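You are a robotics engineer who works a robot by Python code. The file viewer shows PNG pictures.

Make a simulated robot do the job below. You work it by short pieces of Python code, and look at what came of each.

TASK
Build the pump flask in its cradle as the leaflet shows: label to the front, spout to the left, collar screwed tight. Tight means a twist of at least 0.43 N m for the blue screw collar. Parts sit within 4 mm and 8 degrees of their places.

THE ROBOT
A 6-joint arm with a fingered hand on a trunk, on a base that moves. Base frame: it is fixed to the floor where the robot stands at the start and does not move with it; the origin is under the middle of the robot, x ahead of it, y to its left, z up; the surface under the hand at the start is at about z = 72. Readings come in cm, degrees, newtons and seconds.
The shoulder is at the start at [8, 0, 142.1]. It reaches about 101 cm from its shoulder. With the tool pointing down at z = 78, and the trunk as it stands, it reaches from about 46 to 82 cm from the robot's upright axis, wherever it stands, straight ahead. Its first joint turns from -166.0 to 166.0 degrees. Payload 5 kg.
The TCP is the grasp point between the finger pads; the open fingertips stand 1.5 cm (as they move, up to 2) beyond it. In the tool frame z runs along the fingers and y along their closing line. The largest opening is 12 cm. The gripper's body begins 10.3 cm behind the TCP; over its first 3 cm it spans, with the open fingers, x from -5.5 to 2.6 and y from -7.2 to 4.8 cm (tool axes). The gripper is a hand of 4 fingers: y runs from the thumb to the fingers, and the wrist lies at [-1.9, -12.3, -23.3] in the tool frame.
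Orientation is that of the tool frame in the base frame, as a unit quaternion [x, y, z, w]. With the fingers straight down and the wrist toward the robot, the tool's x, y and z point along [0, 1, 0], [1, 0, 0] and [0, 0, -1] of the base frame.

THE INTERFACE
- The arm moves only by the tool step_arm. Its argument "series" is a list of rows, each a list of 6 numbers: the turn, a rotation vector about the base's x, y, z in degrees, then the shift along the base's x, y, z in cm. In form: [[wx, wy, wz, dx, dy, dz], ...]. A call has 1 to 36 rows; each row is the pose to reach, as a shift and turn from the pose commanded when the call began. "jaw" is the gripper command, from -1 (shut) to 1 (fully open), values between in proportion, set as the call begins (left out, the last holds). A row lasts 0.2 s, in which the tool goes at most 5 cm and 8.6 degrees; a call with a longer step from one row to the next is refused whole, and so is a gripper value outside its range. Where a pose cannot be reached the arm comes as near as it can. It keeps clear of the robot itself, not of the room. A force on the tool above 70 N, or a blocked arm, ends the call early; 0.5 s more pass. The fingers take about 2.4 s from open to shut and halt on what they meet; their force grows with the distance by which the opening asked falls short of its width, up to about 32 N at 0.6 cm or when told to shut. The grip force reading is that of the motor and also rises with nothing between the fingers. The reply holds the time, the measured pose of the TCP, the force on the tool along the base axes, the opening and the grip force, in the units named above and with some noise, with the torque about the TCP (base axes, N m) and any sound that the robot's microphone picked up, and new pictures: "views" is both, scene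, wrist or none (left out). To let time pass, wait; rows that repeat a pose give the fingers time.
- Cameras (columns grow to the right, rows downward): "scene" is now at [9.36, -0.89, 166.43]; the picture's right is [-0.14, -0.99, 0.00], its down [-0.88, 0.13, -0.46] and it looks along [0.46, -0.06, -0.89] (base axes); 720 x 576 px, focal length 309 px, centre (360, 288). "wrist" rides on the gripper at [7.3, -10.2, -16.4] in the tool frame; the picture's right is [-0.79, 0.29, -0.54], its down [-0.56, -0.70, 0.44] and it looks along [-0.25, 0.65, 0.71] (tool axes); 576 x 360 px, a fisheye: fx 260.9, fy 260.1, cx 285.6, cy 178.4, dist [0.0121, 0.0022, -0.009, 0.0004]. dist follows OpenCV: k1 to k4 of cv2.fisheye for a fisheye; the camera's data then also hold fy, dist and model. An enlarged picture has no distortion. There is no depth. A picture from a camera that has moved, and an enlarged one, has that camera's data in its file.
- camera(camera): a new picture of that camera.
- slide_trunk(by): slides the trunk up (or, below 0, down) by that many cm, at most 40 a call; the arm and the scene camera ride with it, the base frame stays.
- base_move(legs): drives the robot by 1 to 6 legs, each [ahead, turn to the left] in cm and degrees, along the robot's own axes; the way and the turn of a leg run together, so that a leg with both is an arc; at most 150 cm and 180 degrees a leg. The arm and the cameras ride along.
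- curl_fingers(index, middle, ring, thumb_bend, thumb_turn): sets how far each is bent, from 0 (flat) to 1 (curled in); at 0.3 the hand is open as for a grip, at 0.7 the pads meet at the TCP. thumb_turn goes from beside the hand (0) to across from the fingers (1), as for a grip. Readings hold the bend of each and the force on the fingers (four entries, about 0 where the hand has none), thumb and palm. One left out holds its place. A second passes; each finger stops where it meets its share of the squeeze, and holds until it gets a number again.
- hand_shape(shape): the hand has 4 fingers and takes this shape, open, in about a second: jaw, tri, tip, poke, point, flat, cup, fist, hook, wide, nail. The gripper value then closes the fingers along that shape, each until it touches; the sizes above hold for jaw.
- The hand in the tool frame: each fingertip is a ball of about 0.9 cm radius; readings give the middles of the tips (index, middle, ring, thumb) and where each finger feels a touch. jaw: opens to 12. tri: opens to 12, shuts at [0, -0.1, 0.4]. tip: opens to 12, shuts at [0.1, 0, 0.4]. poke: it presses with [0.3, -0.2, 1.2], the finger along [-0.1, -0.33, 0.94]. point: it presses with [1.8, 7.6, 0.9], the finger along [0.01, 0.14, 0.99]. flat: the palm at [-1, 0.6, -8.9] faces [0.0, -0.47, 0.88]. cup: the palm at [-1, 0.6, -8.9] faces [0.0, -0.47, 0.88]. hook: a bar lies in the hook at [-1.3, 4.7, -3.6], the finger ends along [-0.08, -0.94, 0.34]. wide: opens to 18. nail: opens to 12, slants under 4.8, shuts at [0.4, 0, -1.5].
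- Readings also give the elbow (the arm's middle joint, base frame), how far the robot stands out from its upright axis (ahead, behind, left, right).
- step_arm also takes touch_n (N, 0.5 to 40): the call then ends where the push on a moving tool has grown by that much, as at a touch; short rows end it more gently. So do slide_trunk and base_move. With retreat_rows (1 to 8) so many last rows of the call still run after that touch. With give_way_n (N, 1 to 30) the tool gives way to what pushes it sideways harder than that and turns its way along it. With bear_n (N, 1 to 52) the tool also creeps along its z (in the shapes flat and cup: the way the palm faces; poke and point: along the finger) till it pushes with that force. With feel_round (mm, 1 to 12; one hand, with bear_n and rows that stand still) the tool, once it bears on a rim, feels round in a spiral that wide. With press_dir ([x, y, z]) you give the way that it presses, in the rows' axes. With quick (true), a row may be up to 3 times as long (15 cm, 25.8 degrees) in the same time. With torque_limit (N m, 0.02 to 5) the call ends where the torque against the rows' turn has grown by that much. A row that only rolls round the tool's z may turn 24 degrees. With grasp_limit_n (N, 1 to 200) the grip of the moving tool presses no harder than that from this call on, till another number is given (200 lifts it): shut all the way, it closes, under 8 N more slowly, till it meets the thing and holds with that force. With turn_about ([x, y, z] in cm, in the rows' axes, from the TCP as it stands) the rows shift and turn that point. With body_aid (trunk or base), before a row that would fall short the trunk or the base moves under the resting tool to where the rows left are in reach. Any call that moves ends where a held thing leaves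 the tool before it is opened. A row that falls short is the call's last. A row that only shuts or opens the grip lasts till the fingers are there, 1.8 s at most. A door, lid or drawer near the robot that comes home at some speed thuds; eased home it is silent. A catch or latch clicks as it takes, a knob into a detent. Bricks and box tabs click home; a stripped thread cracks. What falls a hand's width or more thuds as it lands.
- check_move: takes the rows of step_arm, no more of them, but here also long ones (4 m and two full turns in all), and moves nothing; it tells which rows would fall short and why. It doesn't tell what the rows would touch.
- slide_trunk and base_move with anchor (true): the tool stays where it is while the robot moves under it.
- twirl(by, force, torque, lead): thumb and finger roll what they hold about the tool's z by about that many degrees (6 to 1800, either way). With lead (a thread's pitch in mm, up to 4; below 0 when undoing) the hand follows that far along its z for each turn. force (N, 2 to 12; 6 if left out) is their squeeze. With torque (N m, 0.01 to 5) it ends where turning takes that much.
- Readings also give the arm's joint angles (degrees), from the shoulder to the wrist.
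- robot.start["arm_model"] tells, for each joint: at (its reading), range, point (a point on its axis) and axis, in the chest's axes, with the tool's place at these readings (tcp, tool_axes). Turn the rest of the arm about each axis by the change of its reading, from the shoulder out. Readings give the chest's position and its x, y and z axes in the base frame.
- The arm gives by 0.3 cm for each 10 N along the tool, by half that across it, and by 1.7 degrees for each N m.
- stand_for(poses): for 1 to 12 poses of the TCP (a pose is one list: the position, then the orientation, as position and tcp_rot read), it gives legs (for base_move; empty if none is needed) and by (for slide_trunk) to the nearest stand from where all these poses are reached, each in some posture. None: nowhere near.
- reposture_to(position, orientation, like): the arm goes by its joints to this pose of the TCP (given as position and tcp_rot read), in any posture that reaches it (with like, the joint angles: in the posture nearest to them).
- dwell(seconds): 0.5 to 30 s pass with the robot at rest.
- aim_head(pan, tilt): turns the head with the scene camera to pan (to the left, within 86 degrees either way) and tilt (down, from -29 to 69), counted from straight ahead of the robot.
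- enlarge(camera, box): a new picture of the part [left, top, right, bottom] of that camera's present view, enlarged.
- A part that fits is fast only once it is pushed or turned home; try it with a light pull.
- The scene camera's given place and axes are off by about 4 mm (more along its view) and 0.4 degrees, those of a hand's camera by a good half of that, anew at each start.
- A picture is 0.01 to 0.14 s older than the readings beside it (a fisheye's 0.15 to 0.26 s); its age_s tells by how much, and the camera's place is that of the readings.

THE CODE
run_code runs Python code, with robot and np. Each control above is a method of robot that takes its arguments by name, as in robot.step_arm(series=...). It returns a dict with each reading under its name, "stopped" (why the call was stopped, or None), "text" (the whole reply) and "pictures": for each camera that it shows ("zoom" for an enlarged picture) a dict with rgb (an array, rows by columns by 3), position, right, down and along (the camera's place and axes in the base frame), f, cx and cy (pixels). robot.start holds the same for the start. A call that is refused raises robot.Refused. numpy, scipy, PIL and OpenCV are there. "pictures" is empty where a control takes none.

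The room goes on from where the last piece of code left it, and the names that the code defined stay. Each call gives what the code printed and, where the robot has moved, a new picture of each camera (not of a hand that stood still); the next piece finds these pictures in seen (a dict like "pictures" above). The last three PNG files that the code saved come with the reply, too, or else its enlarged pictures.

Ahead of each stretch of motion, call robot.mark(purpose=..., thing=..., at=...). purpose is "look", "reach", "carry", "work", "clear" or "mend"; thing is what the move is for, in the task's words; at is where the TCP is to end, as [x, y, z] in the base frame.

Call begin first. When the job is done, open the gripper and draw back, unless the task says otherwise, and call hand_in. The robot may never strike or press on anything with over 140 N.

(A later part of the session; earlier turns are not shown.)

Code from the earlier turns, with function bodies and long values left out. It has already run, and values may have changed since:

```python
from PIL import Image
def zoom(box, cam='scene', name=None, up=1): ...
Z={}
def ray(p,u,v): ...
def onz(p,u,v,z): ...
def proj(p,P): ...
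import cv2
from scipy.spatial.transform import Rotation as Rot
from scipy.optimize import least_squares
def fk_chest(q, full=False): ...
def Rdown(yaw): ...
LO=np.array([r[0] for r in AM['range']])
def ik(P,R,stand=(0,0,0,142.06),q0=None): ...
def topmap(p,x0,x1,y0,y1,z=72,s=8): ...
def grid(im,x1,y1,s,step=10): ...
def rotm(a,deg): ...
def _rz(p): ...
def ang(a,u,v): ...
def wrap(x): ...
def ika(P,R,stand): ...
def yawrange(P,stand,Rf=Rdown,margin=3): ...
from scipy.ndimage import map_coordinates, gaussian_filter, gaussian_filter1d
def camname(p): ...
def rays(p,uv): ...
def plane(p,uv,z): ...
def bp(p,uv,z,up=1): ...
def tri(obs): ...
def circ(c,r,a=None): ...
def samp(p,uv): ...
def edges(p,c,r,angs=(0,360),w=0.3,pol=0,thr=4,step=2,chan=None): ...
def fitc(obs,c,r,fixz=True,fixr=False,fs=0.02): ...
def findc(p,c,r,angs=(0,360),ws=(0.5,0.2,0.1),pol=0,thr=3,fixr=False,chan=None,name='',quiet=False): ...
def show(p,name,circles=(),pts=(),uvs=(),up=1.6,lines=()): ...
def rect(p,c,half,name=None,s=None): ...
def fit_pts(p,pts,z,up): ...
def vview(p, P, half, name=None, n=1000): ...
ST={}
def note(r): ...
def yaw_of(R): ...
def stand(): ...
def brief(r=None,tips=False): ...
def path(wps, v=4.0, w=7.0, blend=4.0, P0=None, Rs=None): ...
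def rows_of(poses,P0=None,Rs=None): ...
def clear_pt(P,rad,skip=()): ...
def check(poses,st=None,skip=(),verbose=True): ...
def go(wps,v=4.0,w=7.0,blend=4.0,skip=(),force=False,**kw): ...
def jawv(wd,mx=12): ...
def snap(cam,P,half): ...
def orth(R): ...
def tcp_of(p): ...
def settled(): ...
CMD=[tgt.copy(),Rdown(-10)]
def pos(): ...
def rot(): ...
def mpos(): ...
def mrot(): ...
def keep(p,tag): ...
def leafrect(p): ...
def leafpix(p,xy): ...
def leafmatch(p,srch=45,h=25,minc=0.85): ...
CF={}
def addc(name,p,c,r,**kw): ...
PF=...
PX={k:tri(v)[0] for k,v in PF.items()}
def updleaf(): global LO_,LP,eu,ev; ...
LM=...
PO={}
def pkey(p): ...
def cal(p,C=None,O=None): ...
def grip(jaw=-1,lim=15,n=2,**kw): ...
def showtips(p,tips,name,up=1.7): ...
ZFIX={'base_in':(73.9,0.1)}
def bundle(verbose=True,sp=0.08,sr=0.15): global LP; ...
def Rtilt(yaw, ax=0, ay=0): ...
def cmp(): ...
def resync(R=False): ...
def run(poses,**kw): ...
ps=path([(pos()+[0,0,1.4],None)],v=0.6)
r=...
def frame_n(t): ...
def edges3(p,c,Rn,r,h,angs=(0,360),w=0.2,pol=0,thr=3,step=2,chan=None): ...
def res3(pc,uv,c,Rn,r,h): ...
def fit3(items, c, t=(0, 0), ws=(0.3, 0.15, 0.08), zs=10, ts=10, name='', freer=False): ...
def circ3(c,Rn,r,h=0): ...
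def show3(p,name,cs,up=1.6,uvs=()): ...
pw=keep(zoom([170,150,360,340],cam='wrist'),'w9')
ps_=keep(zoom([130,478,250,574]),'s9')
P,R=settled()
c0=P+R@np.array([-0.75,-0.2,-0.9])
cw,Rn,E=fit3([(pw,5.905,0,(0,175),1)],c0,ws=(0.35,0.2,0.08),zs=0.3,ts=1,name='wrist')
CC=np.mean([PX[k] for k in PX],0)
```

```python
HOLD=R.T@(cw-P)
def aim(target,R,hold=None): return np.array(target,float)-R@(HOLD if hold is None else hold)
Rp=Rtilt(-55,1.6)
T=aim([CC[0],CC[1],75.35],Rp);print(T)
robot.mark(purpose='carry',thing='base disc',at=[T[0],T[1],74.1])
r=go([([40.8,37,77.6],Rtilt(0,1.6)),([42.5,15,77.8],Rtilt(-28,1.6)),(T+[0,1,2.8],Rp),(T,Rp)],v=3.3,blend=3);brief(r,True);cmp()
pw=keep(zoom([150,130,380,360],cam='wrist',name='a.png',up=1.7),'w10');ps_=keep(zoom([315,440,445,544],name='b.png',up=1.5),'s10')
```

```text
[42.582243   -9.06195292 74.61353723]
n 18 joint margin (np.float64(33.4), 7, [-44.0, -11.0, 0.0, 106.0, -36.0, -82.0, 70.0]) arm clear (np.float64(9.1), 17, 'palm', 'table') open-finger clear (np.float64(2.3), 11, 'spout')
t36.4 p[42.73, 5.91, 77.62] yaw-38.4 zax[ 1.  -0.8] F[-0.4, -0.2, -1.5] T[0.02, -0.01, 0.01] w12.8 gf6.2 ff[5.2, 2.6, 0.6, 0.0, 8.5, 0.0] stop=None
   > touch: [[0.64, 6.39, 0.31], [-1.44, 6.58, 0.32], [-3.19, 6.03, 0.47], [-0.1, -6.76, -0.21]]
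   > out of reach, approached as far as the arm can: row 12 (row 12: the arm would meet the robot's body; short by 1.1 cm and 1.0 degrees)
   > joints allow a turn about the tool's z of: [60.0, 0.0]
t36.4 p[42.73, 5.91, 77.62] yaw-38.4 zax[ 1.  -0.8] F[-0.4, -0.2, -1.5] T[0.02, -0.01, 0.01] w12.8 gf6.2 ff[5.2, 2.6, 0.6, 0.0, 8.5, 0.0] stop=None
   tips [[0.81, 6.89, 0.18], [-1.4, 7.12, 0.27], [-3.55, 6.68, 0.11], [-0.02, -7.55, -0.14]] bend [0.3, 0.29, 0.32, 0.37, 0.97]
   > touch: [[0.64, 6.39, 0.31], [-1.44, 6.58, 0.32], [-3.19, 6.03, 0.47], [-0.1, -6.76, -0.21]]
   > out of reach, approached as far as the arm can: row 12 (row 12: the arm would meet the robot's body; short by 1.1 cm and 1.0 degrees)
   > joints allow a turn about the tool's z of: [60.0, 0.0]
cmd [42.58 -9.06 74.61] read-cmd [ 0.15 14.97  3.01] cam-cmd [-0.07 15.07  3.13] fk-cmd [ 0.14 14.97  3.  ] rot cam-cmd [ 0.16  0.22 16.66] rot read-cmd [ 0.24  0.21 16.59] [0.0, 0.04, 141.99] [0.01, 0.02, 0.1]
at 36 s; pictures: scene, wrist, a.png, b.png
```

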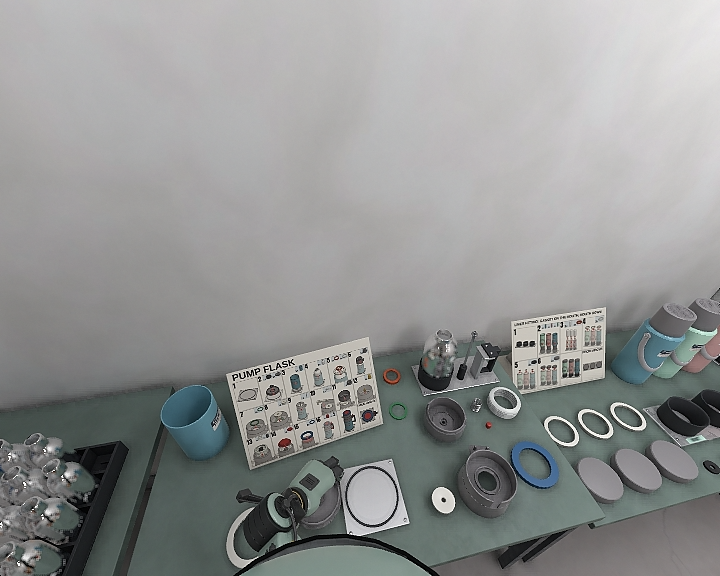

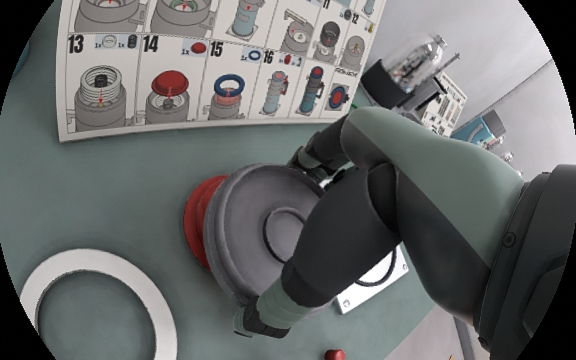

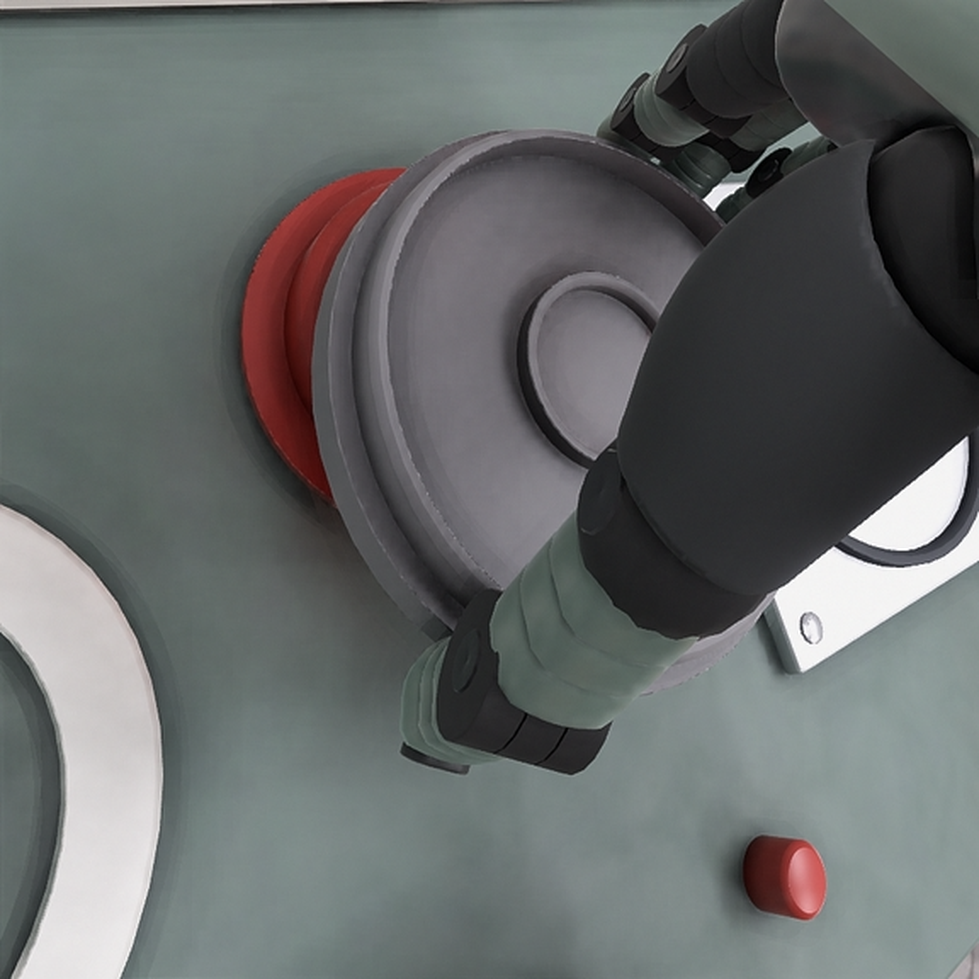

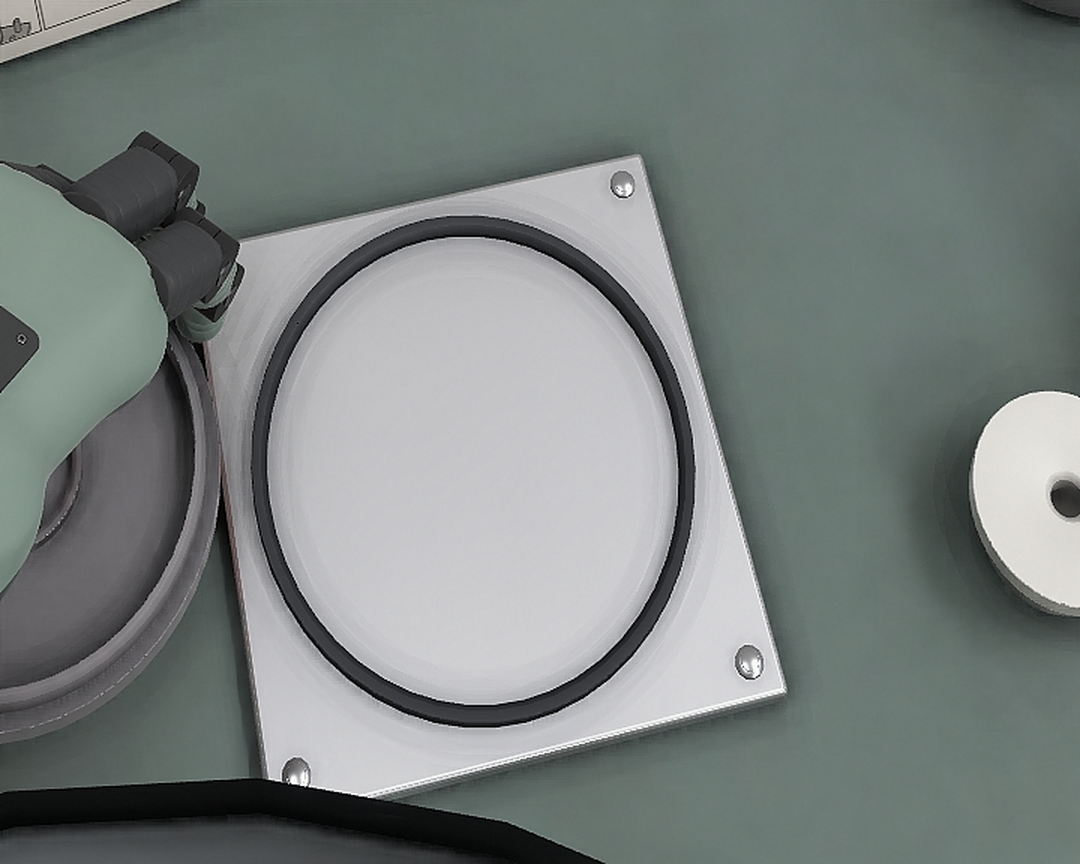

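```python
print(ST['text'])
resync(True)
keep(zoom([50,0,210,145],cam='wrist'),'w10a');keep(zoom([200,0,370,130],cam='wrist'),'w10b');keep(zoom([10,235,190,360],cam='wrist'),'w10c');keep(zoom([320,240,420,320],cam='wrist',name='a.png'),'w10d')
def cm(poses,show=True):
    r=robot.check_move(series=rows_of(poses))
    if show: print(r['text'])
    return r
for y in (-55,-75,-90,-110):
    Rq=Rtilt(y,1.6);Tq=aim([CC[0],CC[1],75.35],Rq);k=ika(Tq,Rq,stand());print(y,k['q'].round(0),k['elbow'].round(1));r=cm([(Tq,Rq)])
print(r.keys())
```

```text
clock: 36.4
position: [42.73, 5.91, 77.62]
tcp_rot: [0.9, 0.435, 0.005, 0.01]
ft_force: [-0.4, -0.2, -1.5]
ft_torque: [0.02, -0.01, 0.01]
gripper_width: 12.8
gripper_force: 6.2
shape: wide
bend: [0.3, 0.29, 0.32, 0.37, 0.97]
finger forces: [5.2, 2.6, 0.6, 0.0, 8.5, 0.0]
fingertips: [[0.81, 6.89, 0.18], [-1.4, 7.12, 0.27], [-3.55, 6.68, 0.11], [-0.02, -7.55, -0.14]]
touch: [[0.64, 6.39, 0.31], [-1.44, 6.58, 0.32], [-3.19, 6.03, 0.47], [-0.1, -6.76, -0.21]]
joint angles: [-27.7, -16.2, 0.0, 110.7, -35.3, -79.2, 68.1]
elbow: [1.25, -3.4, 102.3]
out of reach, approached as far as the arm can: row 12 (row 12: the arm would meet the robot's body; short by 1.1 cm and 1.0 degrees)
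joints allow a turn about the tool's z of: [60.0, 0.0]
trunk travel left (down, up): [-70.0, 14.0]
robot x, y, heading: [0.01, 0.02, 0.1]
stands out: [50.2, 29.6, 33.8, 33.8]
chest position: [0.0, 0.04, 141.99]
chest axes: [[1.0, 0.0, -0.0001], [0.0, 1.0, 0.0001], [0.0001, -0.0001, 1.0]]
head pan, tilt: [-8.1, 38.0]
-55 [ -1. -17.   0. 106. -34. -69.  63.] [-3.00e-01 -1.00e-01  1.02e+02]
would fall short: row 1 (row 1: the arm would meet the robot's body; short by 15.3 cm and 16.0 degrees; another posture of the arm reaches the last pose; with body_aid the robot looks for a place from which the rows are in reach)
fingertips at the last pose, as now bent (base frame): [[47.4, -14.1, 74.4], [45.7, -15.5, 74.4], [43.7, -16.3, 74.6], [38.4, -2.6, 74.3]]
-75 [ -5. -12.   0. 102. -38. -84.  82.] [  3.6  -0.4 101.3]
every row is in reach
fingertips at the last pose, as now bent (base frame): [[45.5, -15.6, 74.4], [43.4, -16.4, 74.4], [41.2, -16.4, 74.6], [40.9, -1.7, 74.3]]
-90 [ -6.  -7.   0.  97. -38. -94.  94.] [ 7.000e+00 -1.000e-01  1.011e+02]
every row is in reach
fingertips at the last pose, as now bent (base frame): [[43.7, -16.3, 74.4], [41.5, -16.5, 74.4], [39.4, -16.0, 74.6], [42.9, -1.6, 74.3]]
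-110 [  -5.   -1.    0.   91.  -36. -105.  110.] [ 11.4   0.3 101.2]
every row is in reach
fingertips at the last pose, as now bent (base frame): [[41.2, -16.4, 74.4], [39.1, -15.8, 74.4], [37.3, -14.6, 74.6], [45.5, -2.4, 74.3]]
dict_keys(['stopped', 'text', 'every row is in reach', 'fingertips at the last pose, as now bent (base frame)', 'pictures'])
at 36 s; pictures: scene, wrist, a.png
```

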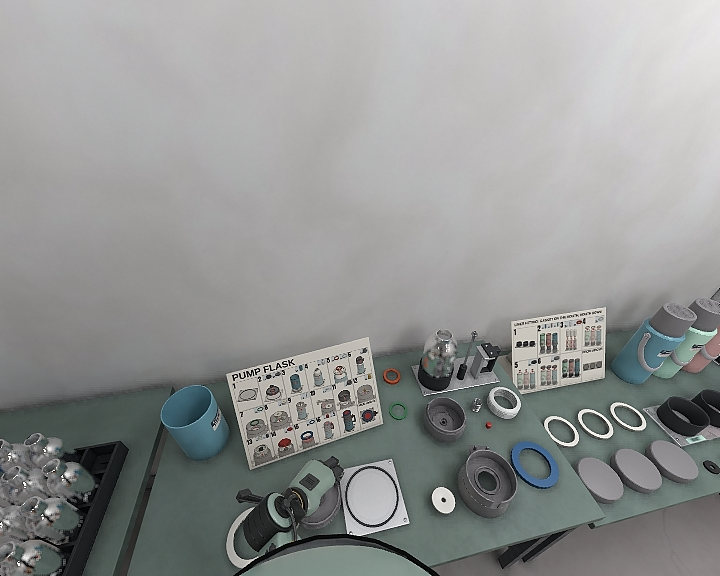

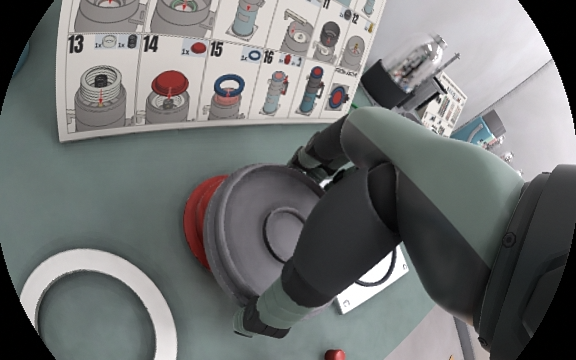

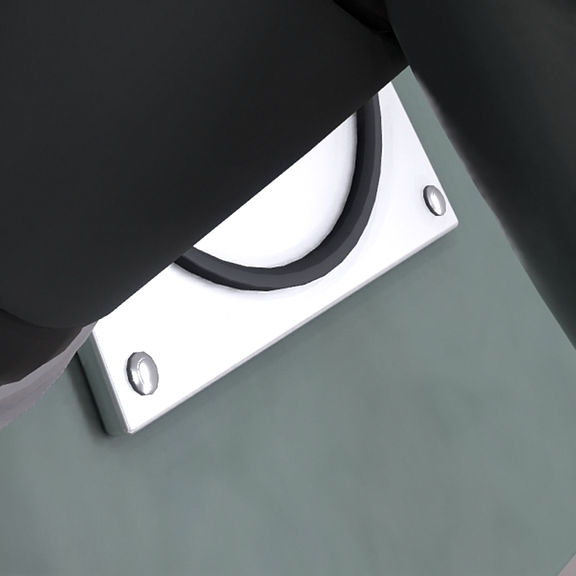

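```python
for k in ['w10a','w10b']:
    m=leafmatch(Z[k],srch=20);LM+=m;print(k,[len(x[1]) for x in m])
addc('white_in',Z['w10c'],CF['white_in']['c'],CF['white_in']['r'],pol=1,ws=(0.4,0.15,0.08))
PF['rNL'].append((Z['w10d'],np.array([143,373.])));PF['rNR'].append((Z['w10d'],np.array([434.5,200.])))
bundle()
CC=np.mean([PX[k] for k in PX],0);print('CC',CC)
LO[1]=-15.5
def run(poses,chk=True,**kw):
    out=None
    if chk and (np.linalg.norm(poses[-1][0]-pos())>1.0 or Rot.from_matrix(poses[-1][1]@rot().T).magnitude()>0.05):
        sub=poses if len(poses)<=36 else [poses[int(i)] for i in np.linspace(0,len(poses)-1,36)]
        c=robot.check_move(series=rows_of(sub))
        if 'every row is in reach' not in c['text']: raise RuntimeError(c['text'])
    for i in range(0,len(poses),36):
        ch=poses[i:i+36]
        out=note(robot.step_arm(series=rows_of(ch),**kw));kw.pop('jaw',None)
        CMD[0]=ch[-1][0].copy();CMD[1]=ch[-1][1].copy()
        bad=bool(out['stopped']) or 'out of reach' in out['text']
        if bad or any(k in kw for k in ('bear_n','give_way_n')):
            resync(R=bad)
            if bad: break
    return out
P,R=settled()
cw,Rn,E=fit3([(Z['w10'],5.905,0,(-45,130),1)],cal(Z['w10'],O={})['position']*0+P+R@HOLD,ws=(0.25,0.15,0.08),zs=0.1,ts=1,name='wrist')
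print('hold now',R.T@(cw-P),HOLD)
Rp=Rtilt(-80,1.6);T=aim([CC[0],CC[1],75.35],Rp);print(T)
robot.mark(purpose='carry',thing='base disc',at=[T[0],T[1],74.1])
r=go([([42.8,-1,77.6],Rtilt(-66,1.6)),(T+[0,0.5,2.6],Rp),(T,Rp)],v=3.0,blend=3);cmp()
pw=keep(zoom([150,130,380,360],cam='wrist',name='a.png',up=1.7),'w11');ps_=keep(zoom([315,440,445,544],name='b.png',up=1.5),'s11')
```

```text
w10a []
w10b []
white_in/w10c c [37.31  20.893 73.36 ] r 4.652 n 180 / 180 rms 0.007
cost 44.4
scene [ 0.364  0.448 -0.374 -0.037  0.072 -0.443] sd [0.114 0.075 0.02  0.06  0.045 0.009]
wrist [ 0.213  0.429 -0.131  0.046 -0.302 -0.247] sd [0.073 0.073 0.093 0.101 0.092 0.089] cam in tool [  7.06 -10.24 -16.35]
  pose (67, 97, 192) [ 0.133 -0.175  0.11  -0.164 -0.033  0.052]
  pose (78, 36, 188) [-0.068  0.269 -0.037  0.283  0.088  0.517]
  pose (90, 59, 226) [ 0.041 -0.072 -0.093  0.015 -0.033 -0.34 ]
white_in [37.007 21.259 73.37 ] 4.645 sd [0.098 0.094 0.087 0.006]
base_in [41.473 38.38  73.866] 5.902 sd [0.099 0.091 0.085 0.008]
rFL [48.617 -2.078 72.715]
rFR [ 49.521 -16.475  72.725]
rNL [34.248 -3.034 72.73 ]
rNR [ 35.173 -17.423  72.727]
{'prior': 1.12, 'pose': 1.61, 'rNL cr': 0.99, 'rNL g': 0.76, 'rNR w10d': 0.63}
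CC [41.88969897 -9.75254894 72.72422049]
wrist c [42.002  5.742 78.547] tilt(rx,ry) [-0.61 -0.01] dr 0.0 n 60 [71] rms 0.015
hold now [-0.52302544 -0.21702923 -0.81008492] [-0.74907774  0.05288007 -0.73527294]
[42.62178259 -9.59063469 74.61353723]
n 10 joint margin (np.float64(-0.6), 0, [-27.0, -16.0, 0.0, 111.0, -36.0, -81.0, 70.0]) arm clear (np.float64(9.1), 9, 'palm', 'table') open-finger clear (np.float64(2.5), 0, 'spout')
Traceback (most recent call last):
  File "code37", line 29, in <module>
    r=go([([42.8,-1,77.6],Rtilt(-66,1.6)),(T+[0,0.5,2.6],Rp),(T,Rp)],v=3.0,blend=3);cmp()
  File "code13", line 83, in go
    if not check(ps,skip=skip) and not force: raise RuntimeError('check failed')
                                              ^^^^^^^^^^^^^^^^^^^^^^^^^^^^^^^^^^
RuntimeError: check failed
at 36 s; pictures: none, as the robot has not moved
```

```python
PO.clear()
old=Z['w10c']
r=note(robot.dwell(seconds=0.5));cmp()
keep(zoom([50,0,210,145],cam='wrist'),'w12a');keep(zoom([200,0,370,130],cam='wrist'),'w12b');keep(zoom([10,235,190,360],cam='wrist'),'w12c');keep(zoom([320,240,420,320],cam='wrist',name='a.png'),'w12d')
for p in (old,Z['w12c']): findc(p,CF['white_in']['c'],CF['white_in']['r'],pol=1,ws=(0.4,0.15,0.08))
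A=leafrect(Z['w12a']);B=leafrect(Z['leafS3'])
Image.fromarray(np.clip(np.dstack([A,B,B]),0,255).astype(np.uint8)).save('b.png')
```

```text
cmd [42.51  6.01 77.74] read-cmd [ 0.27 -0.07 -0.16] cam-cmd [0.01 0.02 0.03] fk-cmd [ 0.29 -0.03 -0.15] rot cam-cmd [-0.19 -0.54 -0.12] rot read-cmd [-0.28 -0.56 -0.07] [-0.01, 0.05, 141.99] [0.01, 0.02, 0.1]
 c [37.137 20.895 73.37 ] r 4.652 n 180 / 180 rms 0.007
 c [36.921 21.575 73.37 ] r 4.667 n 180 / 180 rms 0.009
at 37 s; pictures: scene, wrist, a.png, b.png
```

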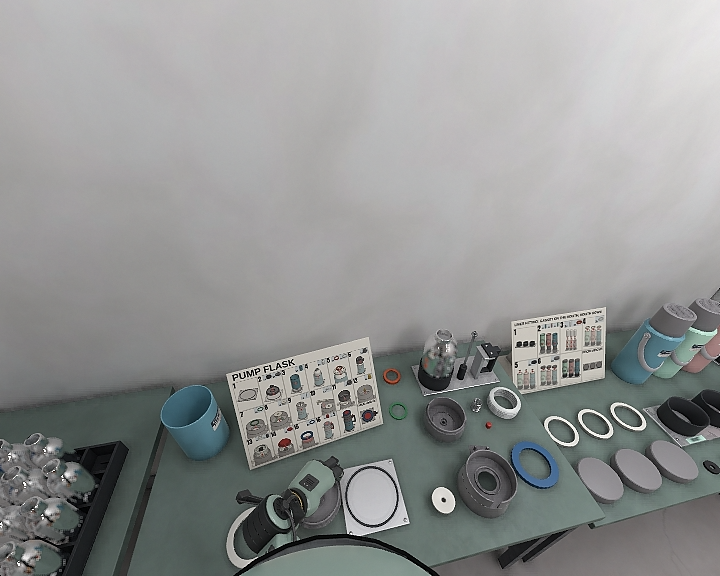

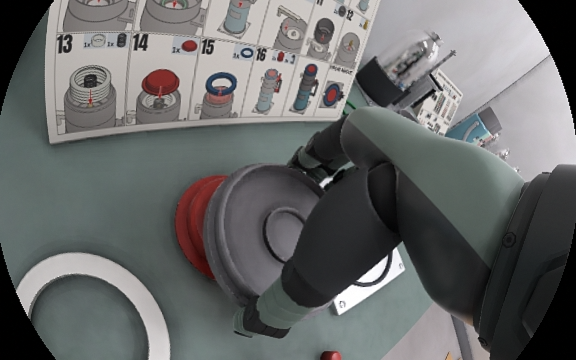

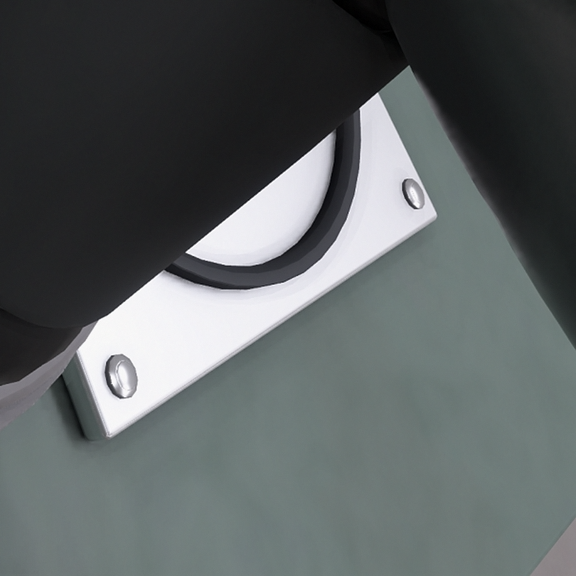

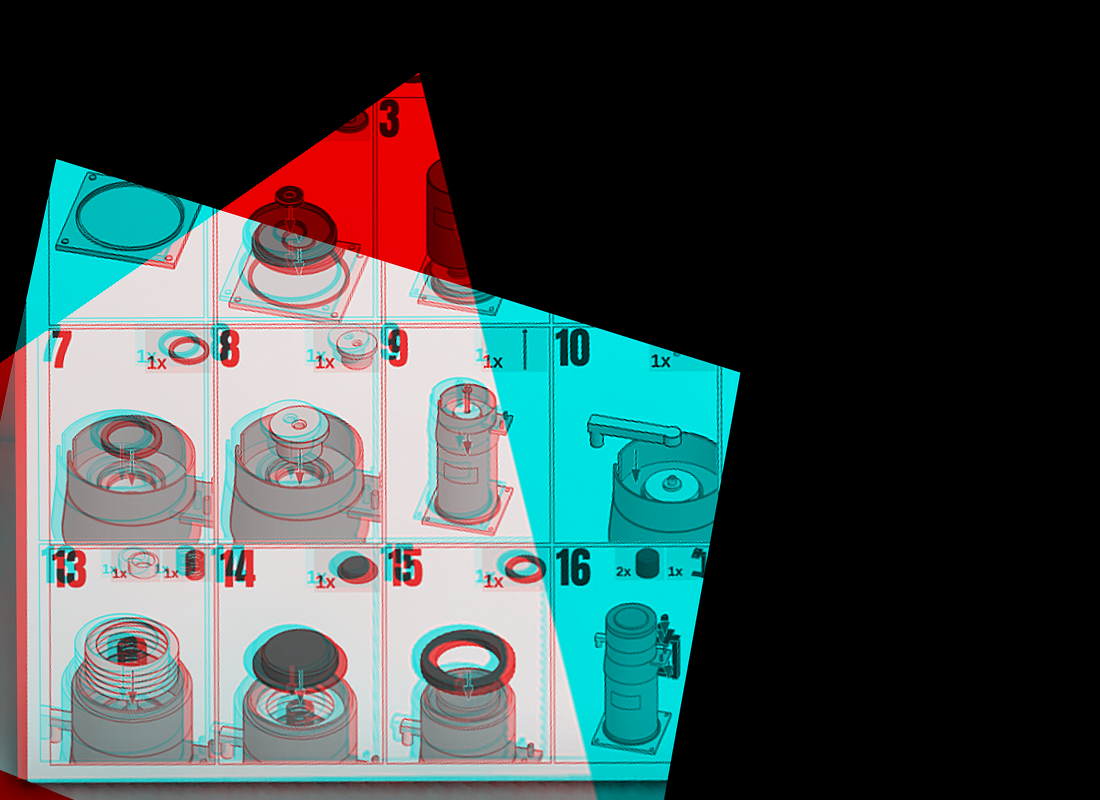

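```python
resync(True)
bad=lambda p: p.get('tag','').startswith(('w2','w10'))
LM=[x for x in LM if not bad(x[2])]
for n in CF: CF[n]['obs']=[o for o in CF[n]['obs'] if not bad(o[0])]
for n in PF: PF[n]=[o for o in PF[n] if not bad(o[0])]
for k in ['w12a','w12b']:
    m=leafmatch(Z[k],srch=30);LM+=m;print(k,[len(x[1]) for x in m])
addc('white_in',Z['w12c'],CF['white_in']['c'],CF['white_in']['r'],pol=1,ws=(0.5,0.15,0.08))
PF['rNL'].append((Z['w12d'],np.array([121.5,376.])));PF['rNR'].append((Z['w12d'],np.array([413.5,193.5])))
addc('base7',Z['w7'],(40.2,38.4,73.86),5.9,pol=1,ws=(0.2,0.08),angs=(0,165),fixr=True);addc('base7',Z['s7'],(40.2,38.4,73.86),5.9,pol=1,ws=(0.2,0.08),angs=(-190,-40),fixr=True)
ZFIX['base7']=(73.9,0.1)
bundle(sp=0.04,sr=0.06)
CC=np.mean([PX[k] for k in PX],0);print('CC',CC)
```

```text
w12a [15, 42, 8]
w12b [3, 23, 27, 51]
white_in/w12c c [36.921 21.575 73.37 ] r 4.667 n 180 / 180 rms 0.009
base7/w7 c [40.163 38.446 73.86 ] r 5.9 n 67 / 77 rms 0.014
base7/s7 c [40.138 38.343 73.86 ] r 5.9 n 75 / 75 rms 0.007
cost 29.7
scene [ 0.047  0.476 -0.387  0.045  0.088 -0.441] sd [0.088 0.072 0.018 0.049 0.045 0.008]
wrist [ 0.076  0.204  0.001 -0.201 -0.085 -0.125] sd [0.058 0.059 0.071 0.066 0.073 0.054] cam in tool [  7.27 -10.04 -16.28]
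  pose (65, 97, 185) [ 0.008  0.012 -0.001  0.009 -0.004  0.007]
  pose (78, 37, 188) [ 0.024 -0.02  -0.021 -0.044  0.155  0.051]
  pose (90, 59, 226) [-0.017  0.007  0.021  0.122 -0.075 -0.042]
white_in [37.153 21.522 73.447] 4.638 sd [0.073 0.069 0.078 0.006]
base_in [41.622 38.634 73.926] 5.9 sd [0.076 0.069 0.077 0.008]
base7 [40.267 38.577 73.957] 5.888 sd [0.074 0.07  0.07  0.015]
rFL [48.754 -1.813 72.786]
rFR [ 49.656 -16.205  72.798]
rNL [34.401 -2.753 72.791]
rNR [ 35.334 -17.141  72.789]
{'prior': 0.92, 'pose': 0.93, 'tip': 0.62, 'rNL cr': 0.87, 'rNL g': 0.71}
CC [42.03596121 -9.47790079 72.79114966]
at 37 s; pictures: none, as the robot has not moved
```

```python
def go(wps,v=4.0,w=7.0,blend=4.0,skip=(),force=False,hold=0,**kw):
    ps=path(wps,v,w,blend)
    if not check(ps,skip=skip) and not force: raise RuntimeError('check failed')
    r=run(ps+[ps[-1]]*hold,**kw);brief(r);return r
def tcp_cal(p):
    P,R=tcp_of(p);return P,R
PO.clear()
pw=keep(zoom([150,130,380,360],cam='wrist'),'w12e');P,R=settled()
cw,Rn,E=fit3([(pw,5.9,0,(-45,130),1)],P+R@HOLD,ws=(0.25,0.15,0.08),zs=0.1,ts=1,name='wrist');HOLD=R.T@(cw-P);print(HOLD)
Rp=Rtilt(-80,1.6);T=aim([CC[0],CC[1],75.45],Rp);print(T)
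robot.mark(purpose='carry',thing='base disc',at=[T[0],T[1],74.1])
r=go([([43.2,0,77.6],Rtilt(-64,1.6)),(T+[0,0.5,2.6],Rp),(T,Rp)],v=3.0,blend=3,force=True,hold=2);cmp()
pw=keep(zoom([150,130,380,360],cam='wrist',name='a.png',up=1.7),'w11');ps_=keep(zoom([315,440,445,544],name='b.png',up=1.5),'s11')
```

```text
wrist c [42.128  5.453 78.522] tilt(rx,ry) [ 1.59 -0.23] dr 0.0 n 82 [82] rms 0.014
[-0.68733608  0.07578314 -0.74548923]
[42.70331517 -9.30444246 74.70268544]
n 10 joint margin (np.float64(-0.7), 0, [-28.0, -16.0, 0.0, 111.0, -36.0, -81.0, 71.0]) arm clear (np.float64(9.2), 9, 'palm', 'table') open-finger clear (np.float64(2.6), 0, 'spout')
t39.4 p[42.88, -8.94, 74.31] yaw-79.8 zax[ 0.1 -1.5] F[-0.1, 0.8, 0.1] T[-0.08, 0.02, -0.02] w12.77 gf6.3 ff[4.9, 3.5, 0.5, 0.0, 8.2, 0.0] stop=None
   > mean force: [-0.04, 0.08, -0.44]
   > touch: [[0.75, 6.34, 0.37], [-1.23, 6.73, 0.56], [-3.19, 6.06, 0.35], [-0.09, -6.78, -0.31]]
   > joints allow a turn about the tool's z of: [50.0, -30.0]
cmd [42.7 -9.3 74.7] read-cmd [ 0.18  0.36 -0.39] cam-cmd [ 0.07  0.47 -0.21] fk-cmd [ 0.16  0.37 -0.34] rot cam-cmd [0.12 0.17 0.22] rot read-cmd [0.09 0.15 0.21] [0.0, 0.06, 141.99] [0.01, 0.02, 0.1]
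at 39 s; pictures: scene, wrist, a.png, b.png
```

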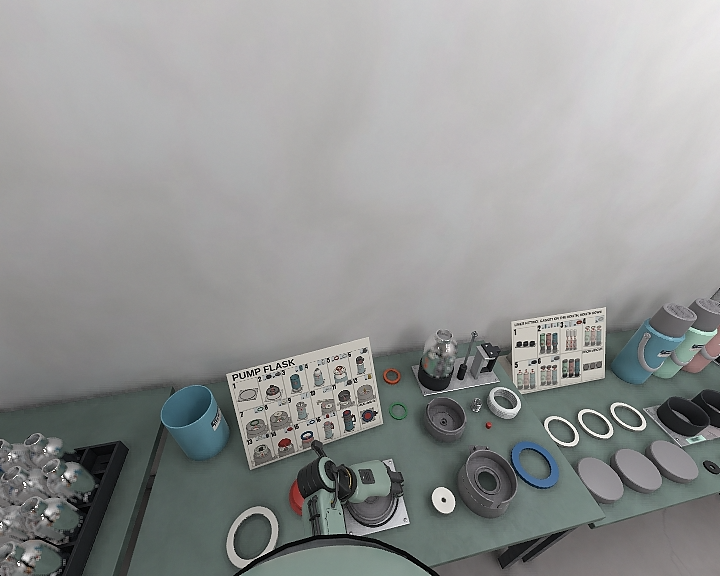

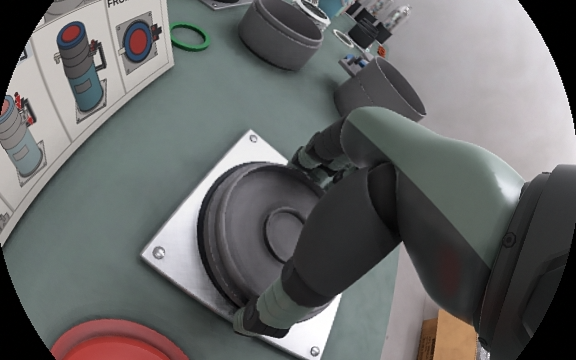

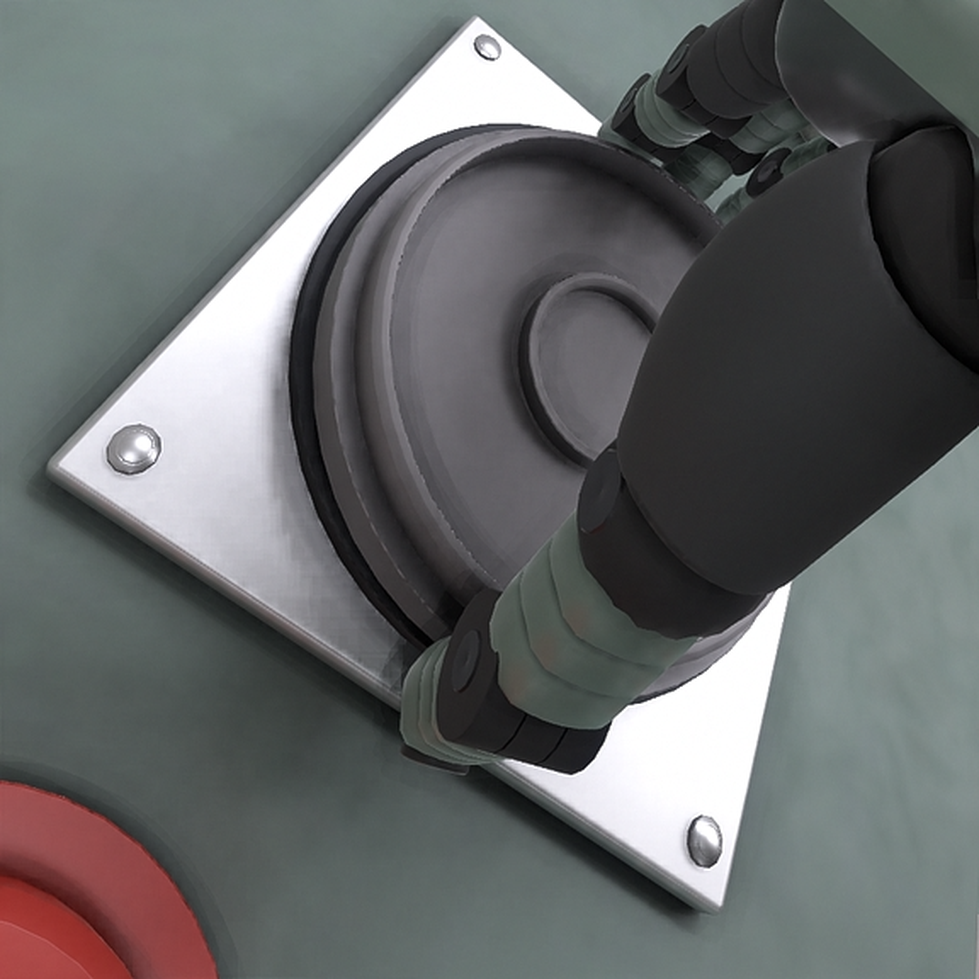

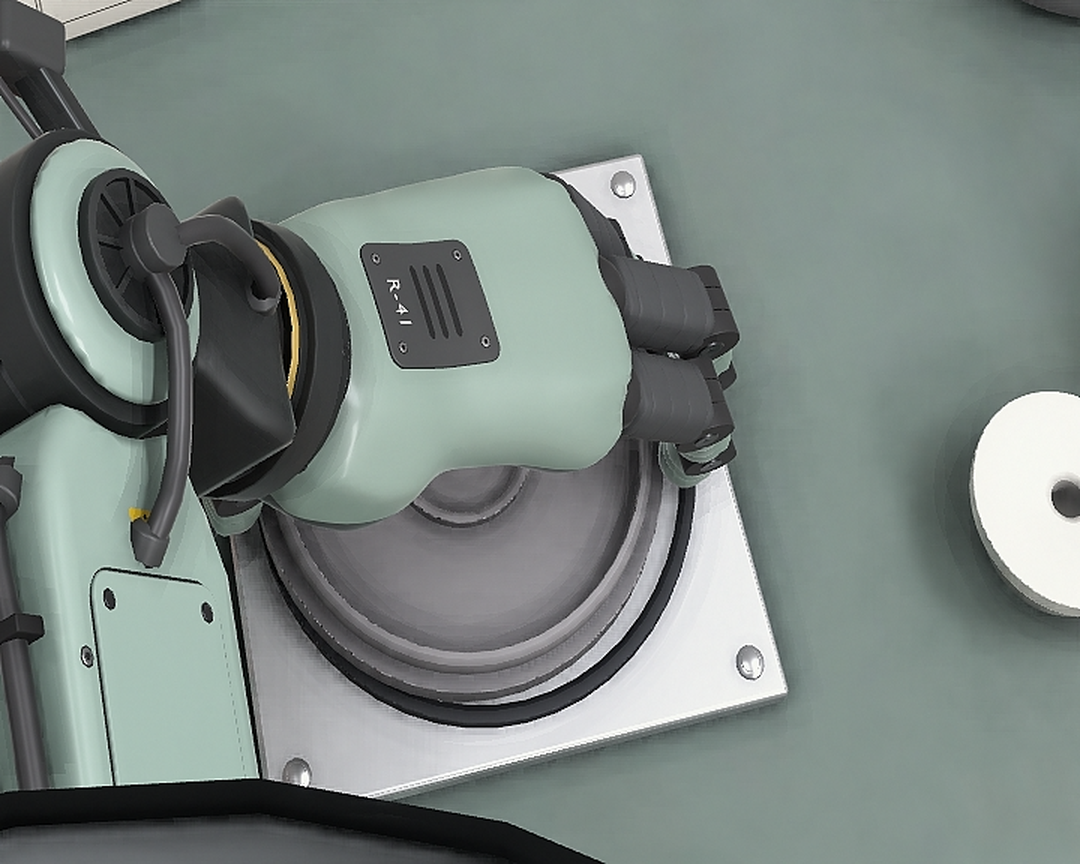

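```python
resync(True)
PF['rFL'].append((Z['w11'],np.array([133.5,448.5])/1.7));PF['rFR'].append((Z['w11'],np.array([487,47.5])/1.7));PF['rNL'].append((Z['w11'],np.array([704.5,841])/1.7))
PF['rFR'].append((Z['s11'],np.array([623,184])/1.5));PF['rNR'].append((Z['s11'],np.array([749.5,661.5])/1.5))
PF['rNL']=[o for o in PF['rNL'] if o[0]['tag']!='cr']
keep(zoom([0,0,180,160],cam='wrist'),'w11l');m=leafmatch(Z['w11l'],srch=30);LM+=m;print([len(x[1]) for x in m])
bundle(sp=0.04,sr=0.06)
CC=np.mean([PX[k] for k in PX],0);print('CC',CC)
P,R=settled()
cw,Rn,E=fit3([(Z['w11'],5.9,0,(-80,85),1)],P+R@HOLD,ws=(0.25,0.15,0.08),zs=0.1,ts=1,name='wrist')
cb,Rn,E=fit3([(Z['w11'],5.9,0,(-80,85),1),(Z['s11'],5.9,0,(110,260),1)],cw,ws=(0.2,0.15,0.08),zs=1,ts=3,name='both')
cr=findc(Z['cr'],(CC[0],CC[1],73.0),7.3,pol=1,angs=(-80,80),ws=(0.2,0.1),name='ring outer far')
cr=findc(Z['cr'],(CC[0],CC[1],72.7),6.78,pol=-1,angs=(-80,80),ws=(0.2,0.1),name='ring inner far')
show3(Z['s11'],'a.png',[circ3(cb,Rn,5.9),circ3(cb,Rn,6.69,-1.9),circ((CC[0],CC[1],72.7),7.3)])
show3(Z['w11'],'b.png',[circ3(cb,Rn,5.9),circ3(cb,Rn,6.69,-1.9),circ((CC[0],CC[1],72.7),7.3),circ((CC[0],CC[1],73.1),7.3)])
```

```text
[2, 12, 25]
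cost 33.8
scene [ 0.129  0.46  -0.369  0.034  0.058 -0.439] sd [0.069 0.07  0.017 0.04  0.043 0.008]
wrist [ 0.122  0.227  0.034 -0.174 -0.178 -0.115] sd [0.046 0.044 0.053 0.052 0.061 0.05 ] cam in tool [  7.21 -10.02 -16.27]
  pose (65, 97, 185) [-0.006  0.011 -0.004  0.009  0.005  0.001]
  pose (78, 37, 188) [ 0.05  -0.016 -0.06  -0.042  0.191  0.057]
  pose (90, 59, 226) [-0.014  0.002  0.01   0.111 -0.072 -0.035]
  pose (97, 5, 181) [-0.016  0.004  0.051 -0.03  -0.048 -0.003]
white_in [37.154 21.497 73.401] 4.64 sd [0.048 0.045 0.074 0.006]
base_in [41.612 38.617 73.905] 5.902 sd [0.052 0.048 0.074 0.007]
base7 [40.255 38.549 73.945] 5.888 sd [0.054 0.049 0.069 0.015]
rFL [48.791 -1.859 72.686]
rFR [ 49.71  -16.249  72.697]
rNL [34.389 -2.792 72.694]
rNR [ 35.364 -17.184  72.687]
{'prior': 0.95, 'pose': 0.99}
CC [42.06346065 -9.52100775 72.69119283]
wrist c [42.031 -9.125 75.305] tilt(rx,ry) [-0.01 -0.51] dr 0.0 n 70 [79] rms 0.016
both c [42.023 -9.044 75.29 ] tilt(rx,ry) [-0.04 -2.9 ] dr 0.0 n 127 [78, 73] rms 0.017
ring outer far c [42.086 -9.536 73.   ] r 7.306 n 80 / 80 rms 0.006
ring inner far c [42.038 -9.526 72.7  ] r 6.778 n 80 / 80 rms 0.005
at 39 s; pictures: a.png, b.png
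```

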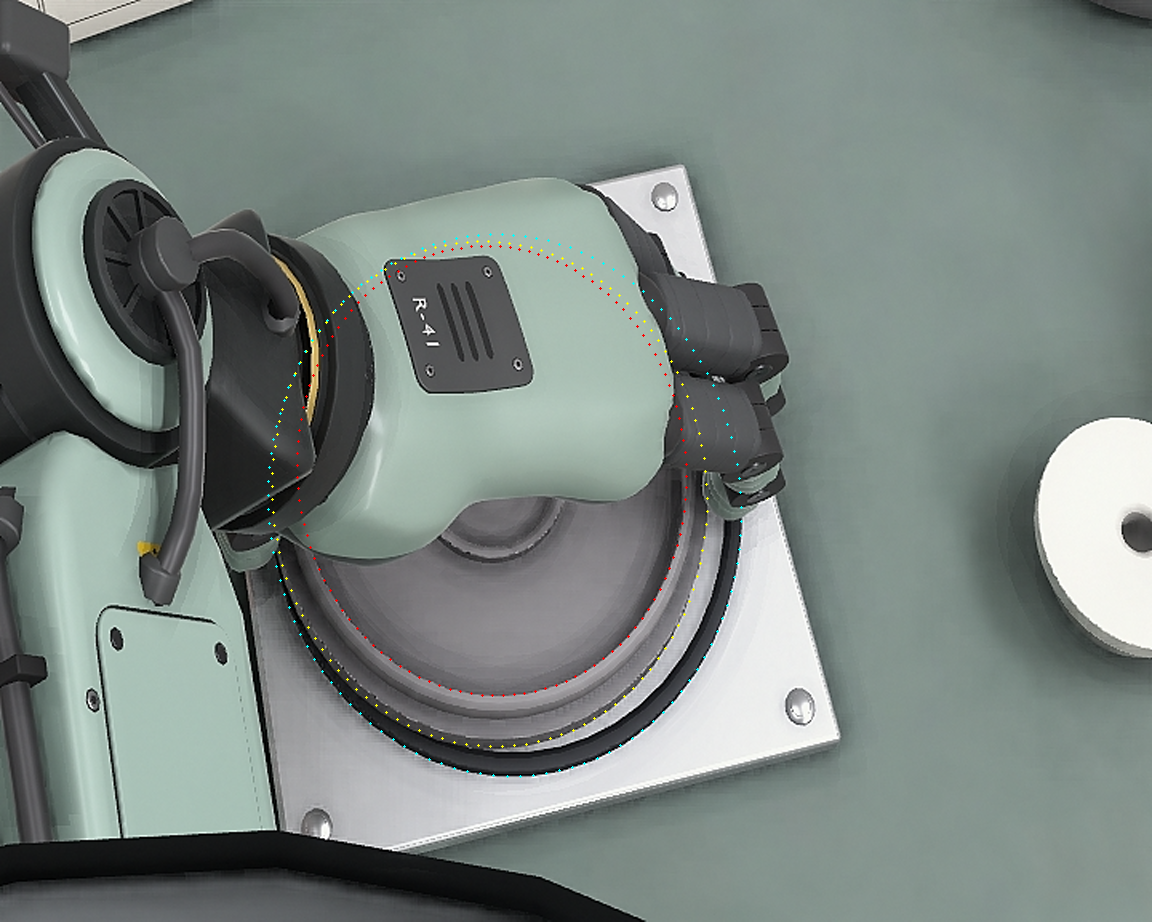

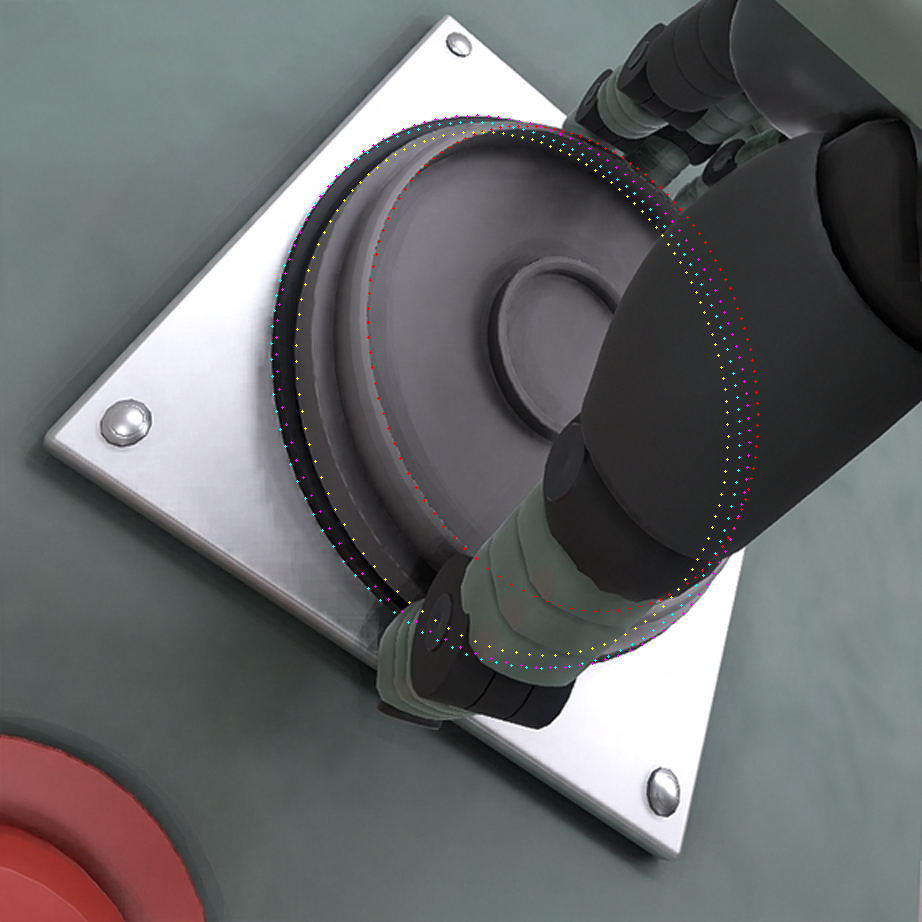

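```python
P0=pos()
r=run([(P0+[0.02,-0.3,0.08],rot()),(P0+[0.03,-0.46,0.05],rot())]);brief(r)
r=go([(P0+[0.03,-0.46,-1.0],None)],v=0.2,touch_n=2.5,force=True);brief(r,True);cmp()
r=note(robot.dwell(seconds=0.5));brief(r)
pw=keep(zoom([150,130,380,360],cam='wrist',name='a.png',up=1.7),'w13');ps_=keep(zoom([315,440,445,544],name='b.png',up=1.5),'s13')
P,R=settled()
cb,Rn,E=fit3([(Z['w13'],5.9,0,(-80,85),1),(Z['s13'],5.9,0,(110,260),1)],P+R@HOLD,ws=(0.25,0.15,0.08),zs=1,ts=1,name='both')
```

```text
t40.2 p[42.92, -9.52, 74.64] yaw-79.8 zax[ 0.1 -1.5] F[-0.3, 0.6, -0.5] T[0.02, -0.02, -0.01] w12.77 gf5.4 ff[4.8, 2.6, 0.5, 0.1, 8.2, 0.0] stop=None
   > touch: [[0.68, 6.36, 0.31], [-1.33, 6.47, 0.46], [-3.19, 6.04, 0.39], [-0.09, -6.76, -0.21]]
   > joints allow a turn about the tool's z of: [50.0, -20.0]
n 8 joint margin (np.float64(5.6), 0, [-6.0, -10.0, 0.0, 100.0, -38.0, -87.0, 86.0]) arm clear (np.float64(8.0), 7, 'palm', 'table') open-finger clear (999,)
t41.9 p[43.08, -9.5, 74.18] yaw-79.8 zax[ 0.1 -1.5] F[0.2, 0.1, -0.4] T[0.02, 0.0, 0.02] w12.85 gf6.3 ff[4.8, 2.8, 0.5, 0.0, 8.7, 0.1] stop=stopped in row 6: the force on the tool changed by as much as was asked; the commanded pose now lies on the row's line, as far along as the tool got
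   > touch: [[0.69, 6.36, 0.3], [-1.35, 6.59, 0.34], [-3.23, 5.98, 0.36], [-0.24, -6.92, -0.15]]
   > joints allow a turn about the tool's z of: [50.0, -20.0]
   > stopped in row 6: the force on the tool changed by as much as was asked; the commanded pose now lies on the row's line, as far along as the tool got
t41.9 p[43.08, -9.5, 74.18] yaw-79.8 zax[ 0.1 -1.5] F[0.2, 0.1, -0.4] T[0.02, 0.0, 0.02] w12.85 gf6.3 ff[4.8, 2.8, 0.5, 0.0, 8.7, 0.1] stop=stopped in row 6: the force on the tool changed by as much as was asked; the commanded pose now lies on the row's line, as far along as the tool got
   tips [[0.81, 6.89, 0.18], [-1.39, 7.22, 0.31], [-3.59, 6.6, 0.05], [-0.13, -7.54, -0.09]] bend [0.3, 0.29, 0.32, 0.37, 0.97]
   > touch: [[0.69, 6.36, 0.3], [-1.35, 6.59, 0.34], [-3.23, 5.98, 0.36], [-0.24, -6.92, -0.15]]
   > joints allow a turn about the tool's z of: [50.0, -20.0]
   > stopped in row 6: the force on the tool changed by as much as was asked; the commanded pose now lies on the row's line, as far along as the tool got
cmd [42.92 -9.25 74.28] read-cmd [ 0.16 -0.25 -0.1 ] cam-cmd [0. 0. 0.] fk-cmd [-0.03 -0.25 -0.16] rot cam-cmd [0. 0. 0.] rot read-cmd [-0.21 -0.02 -0.08] [-0.02, 0.06, 141.99] [0.01, 0.02, 0.1]
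t42.4 p[43.08, -9.5, 74.18] yaw-79.8 zax[ 0.1 -1.5] F[-0.2, 0.4, -1.0] T[0.01, 0.0, -0.04] w12.85 gf6.3 ff[4.8, 2.8, 0.5, 0.1, 8.6, 0.0] stop=None
   > mean force: [-0.02, -0.17, -0.19]
   > touch: [[0.66, 6.47, 0.26], [-1.39, 6.61, 0.47], [-3.29, 6.0, 0.4], [-0.23, -6.93, -0.07]]
both c [42.134 -9.666 74.72 ] tilt(rx,ry) [-0.83 -3.4 ] dr 0.0 n 127 [77, 75] rms 0.018
at 42 s; pictures: scene, wrist, a.png, b.png
```

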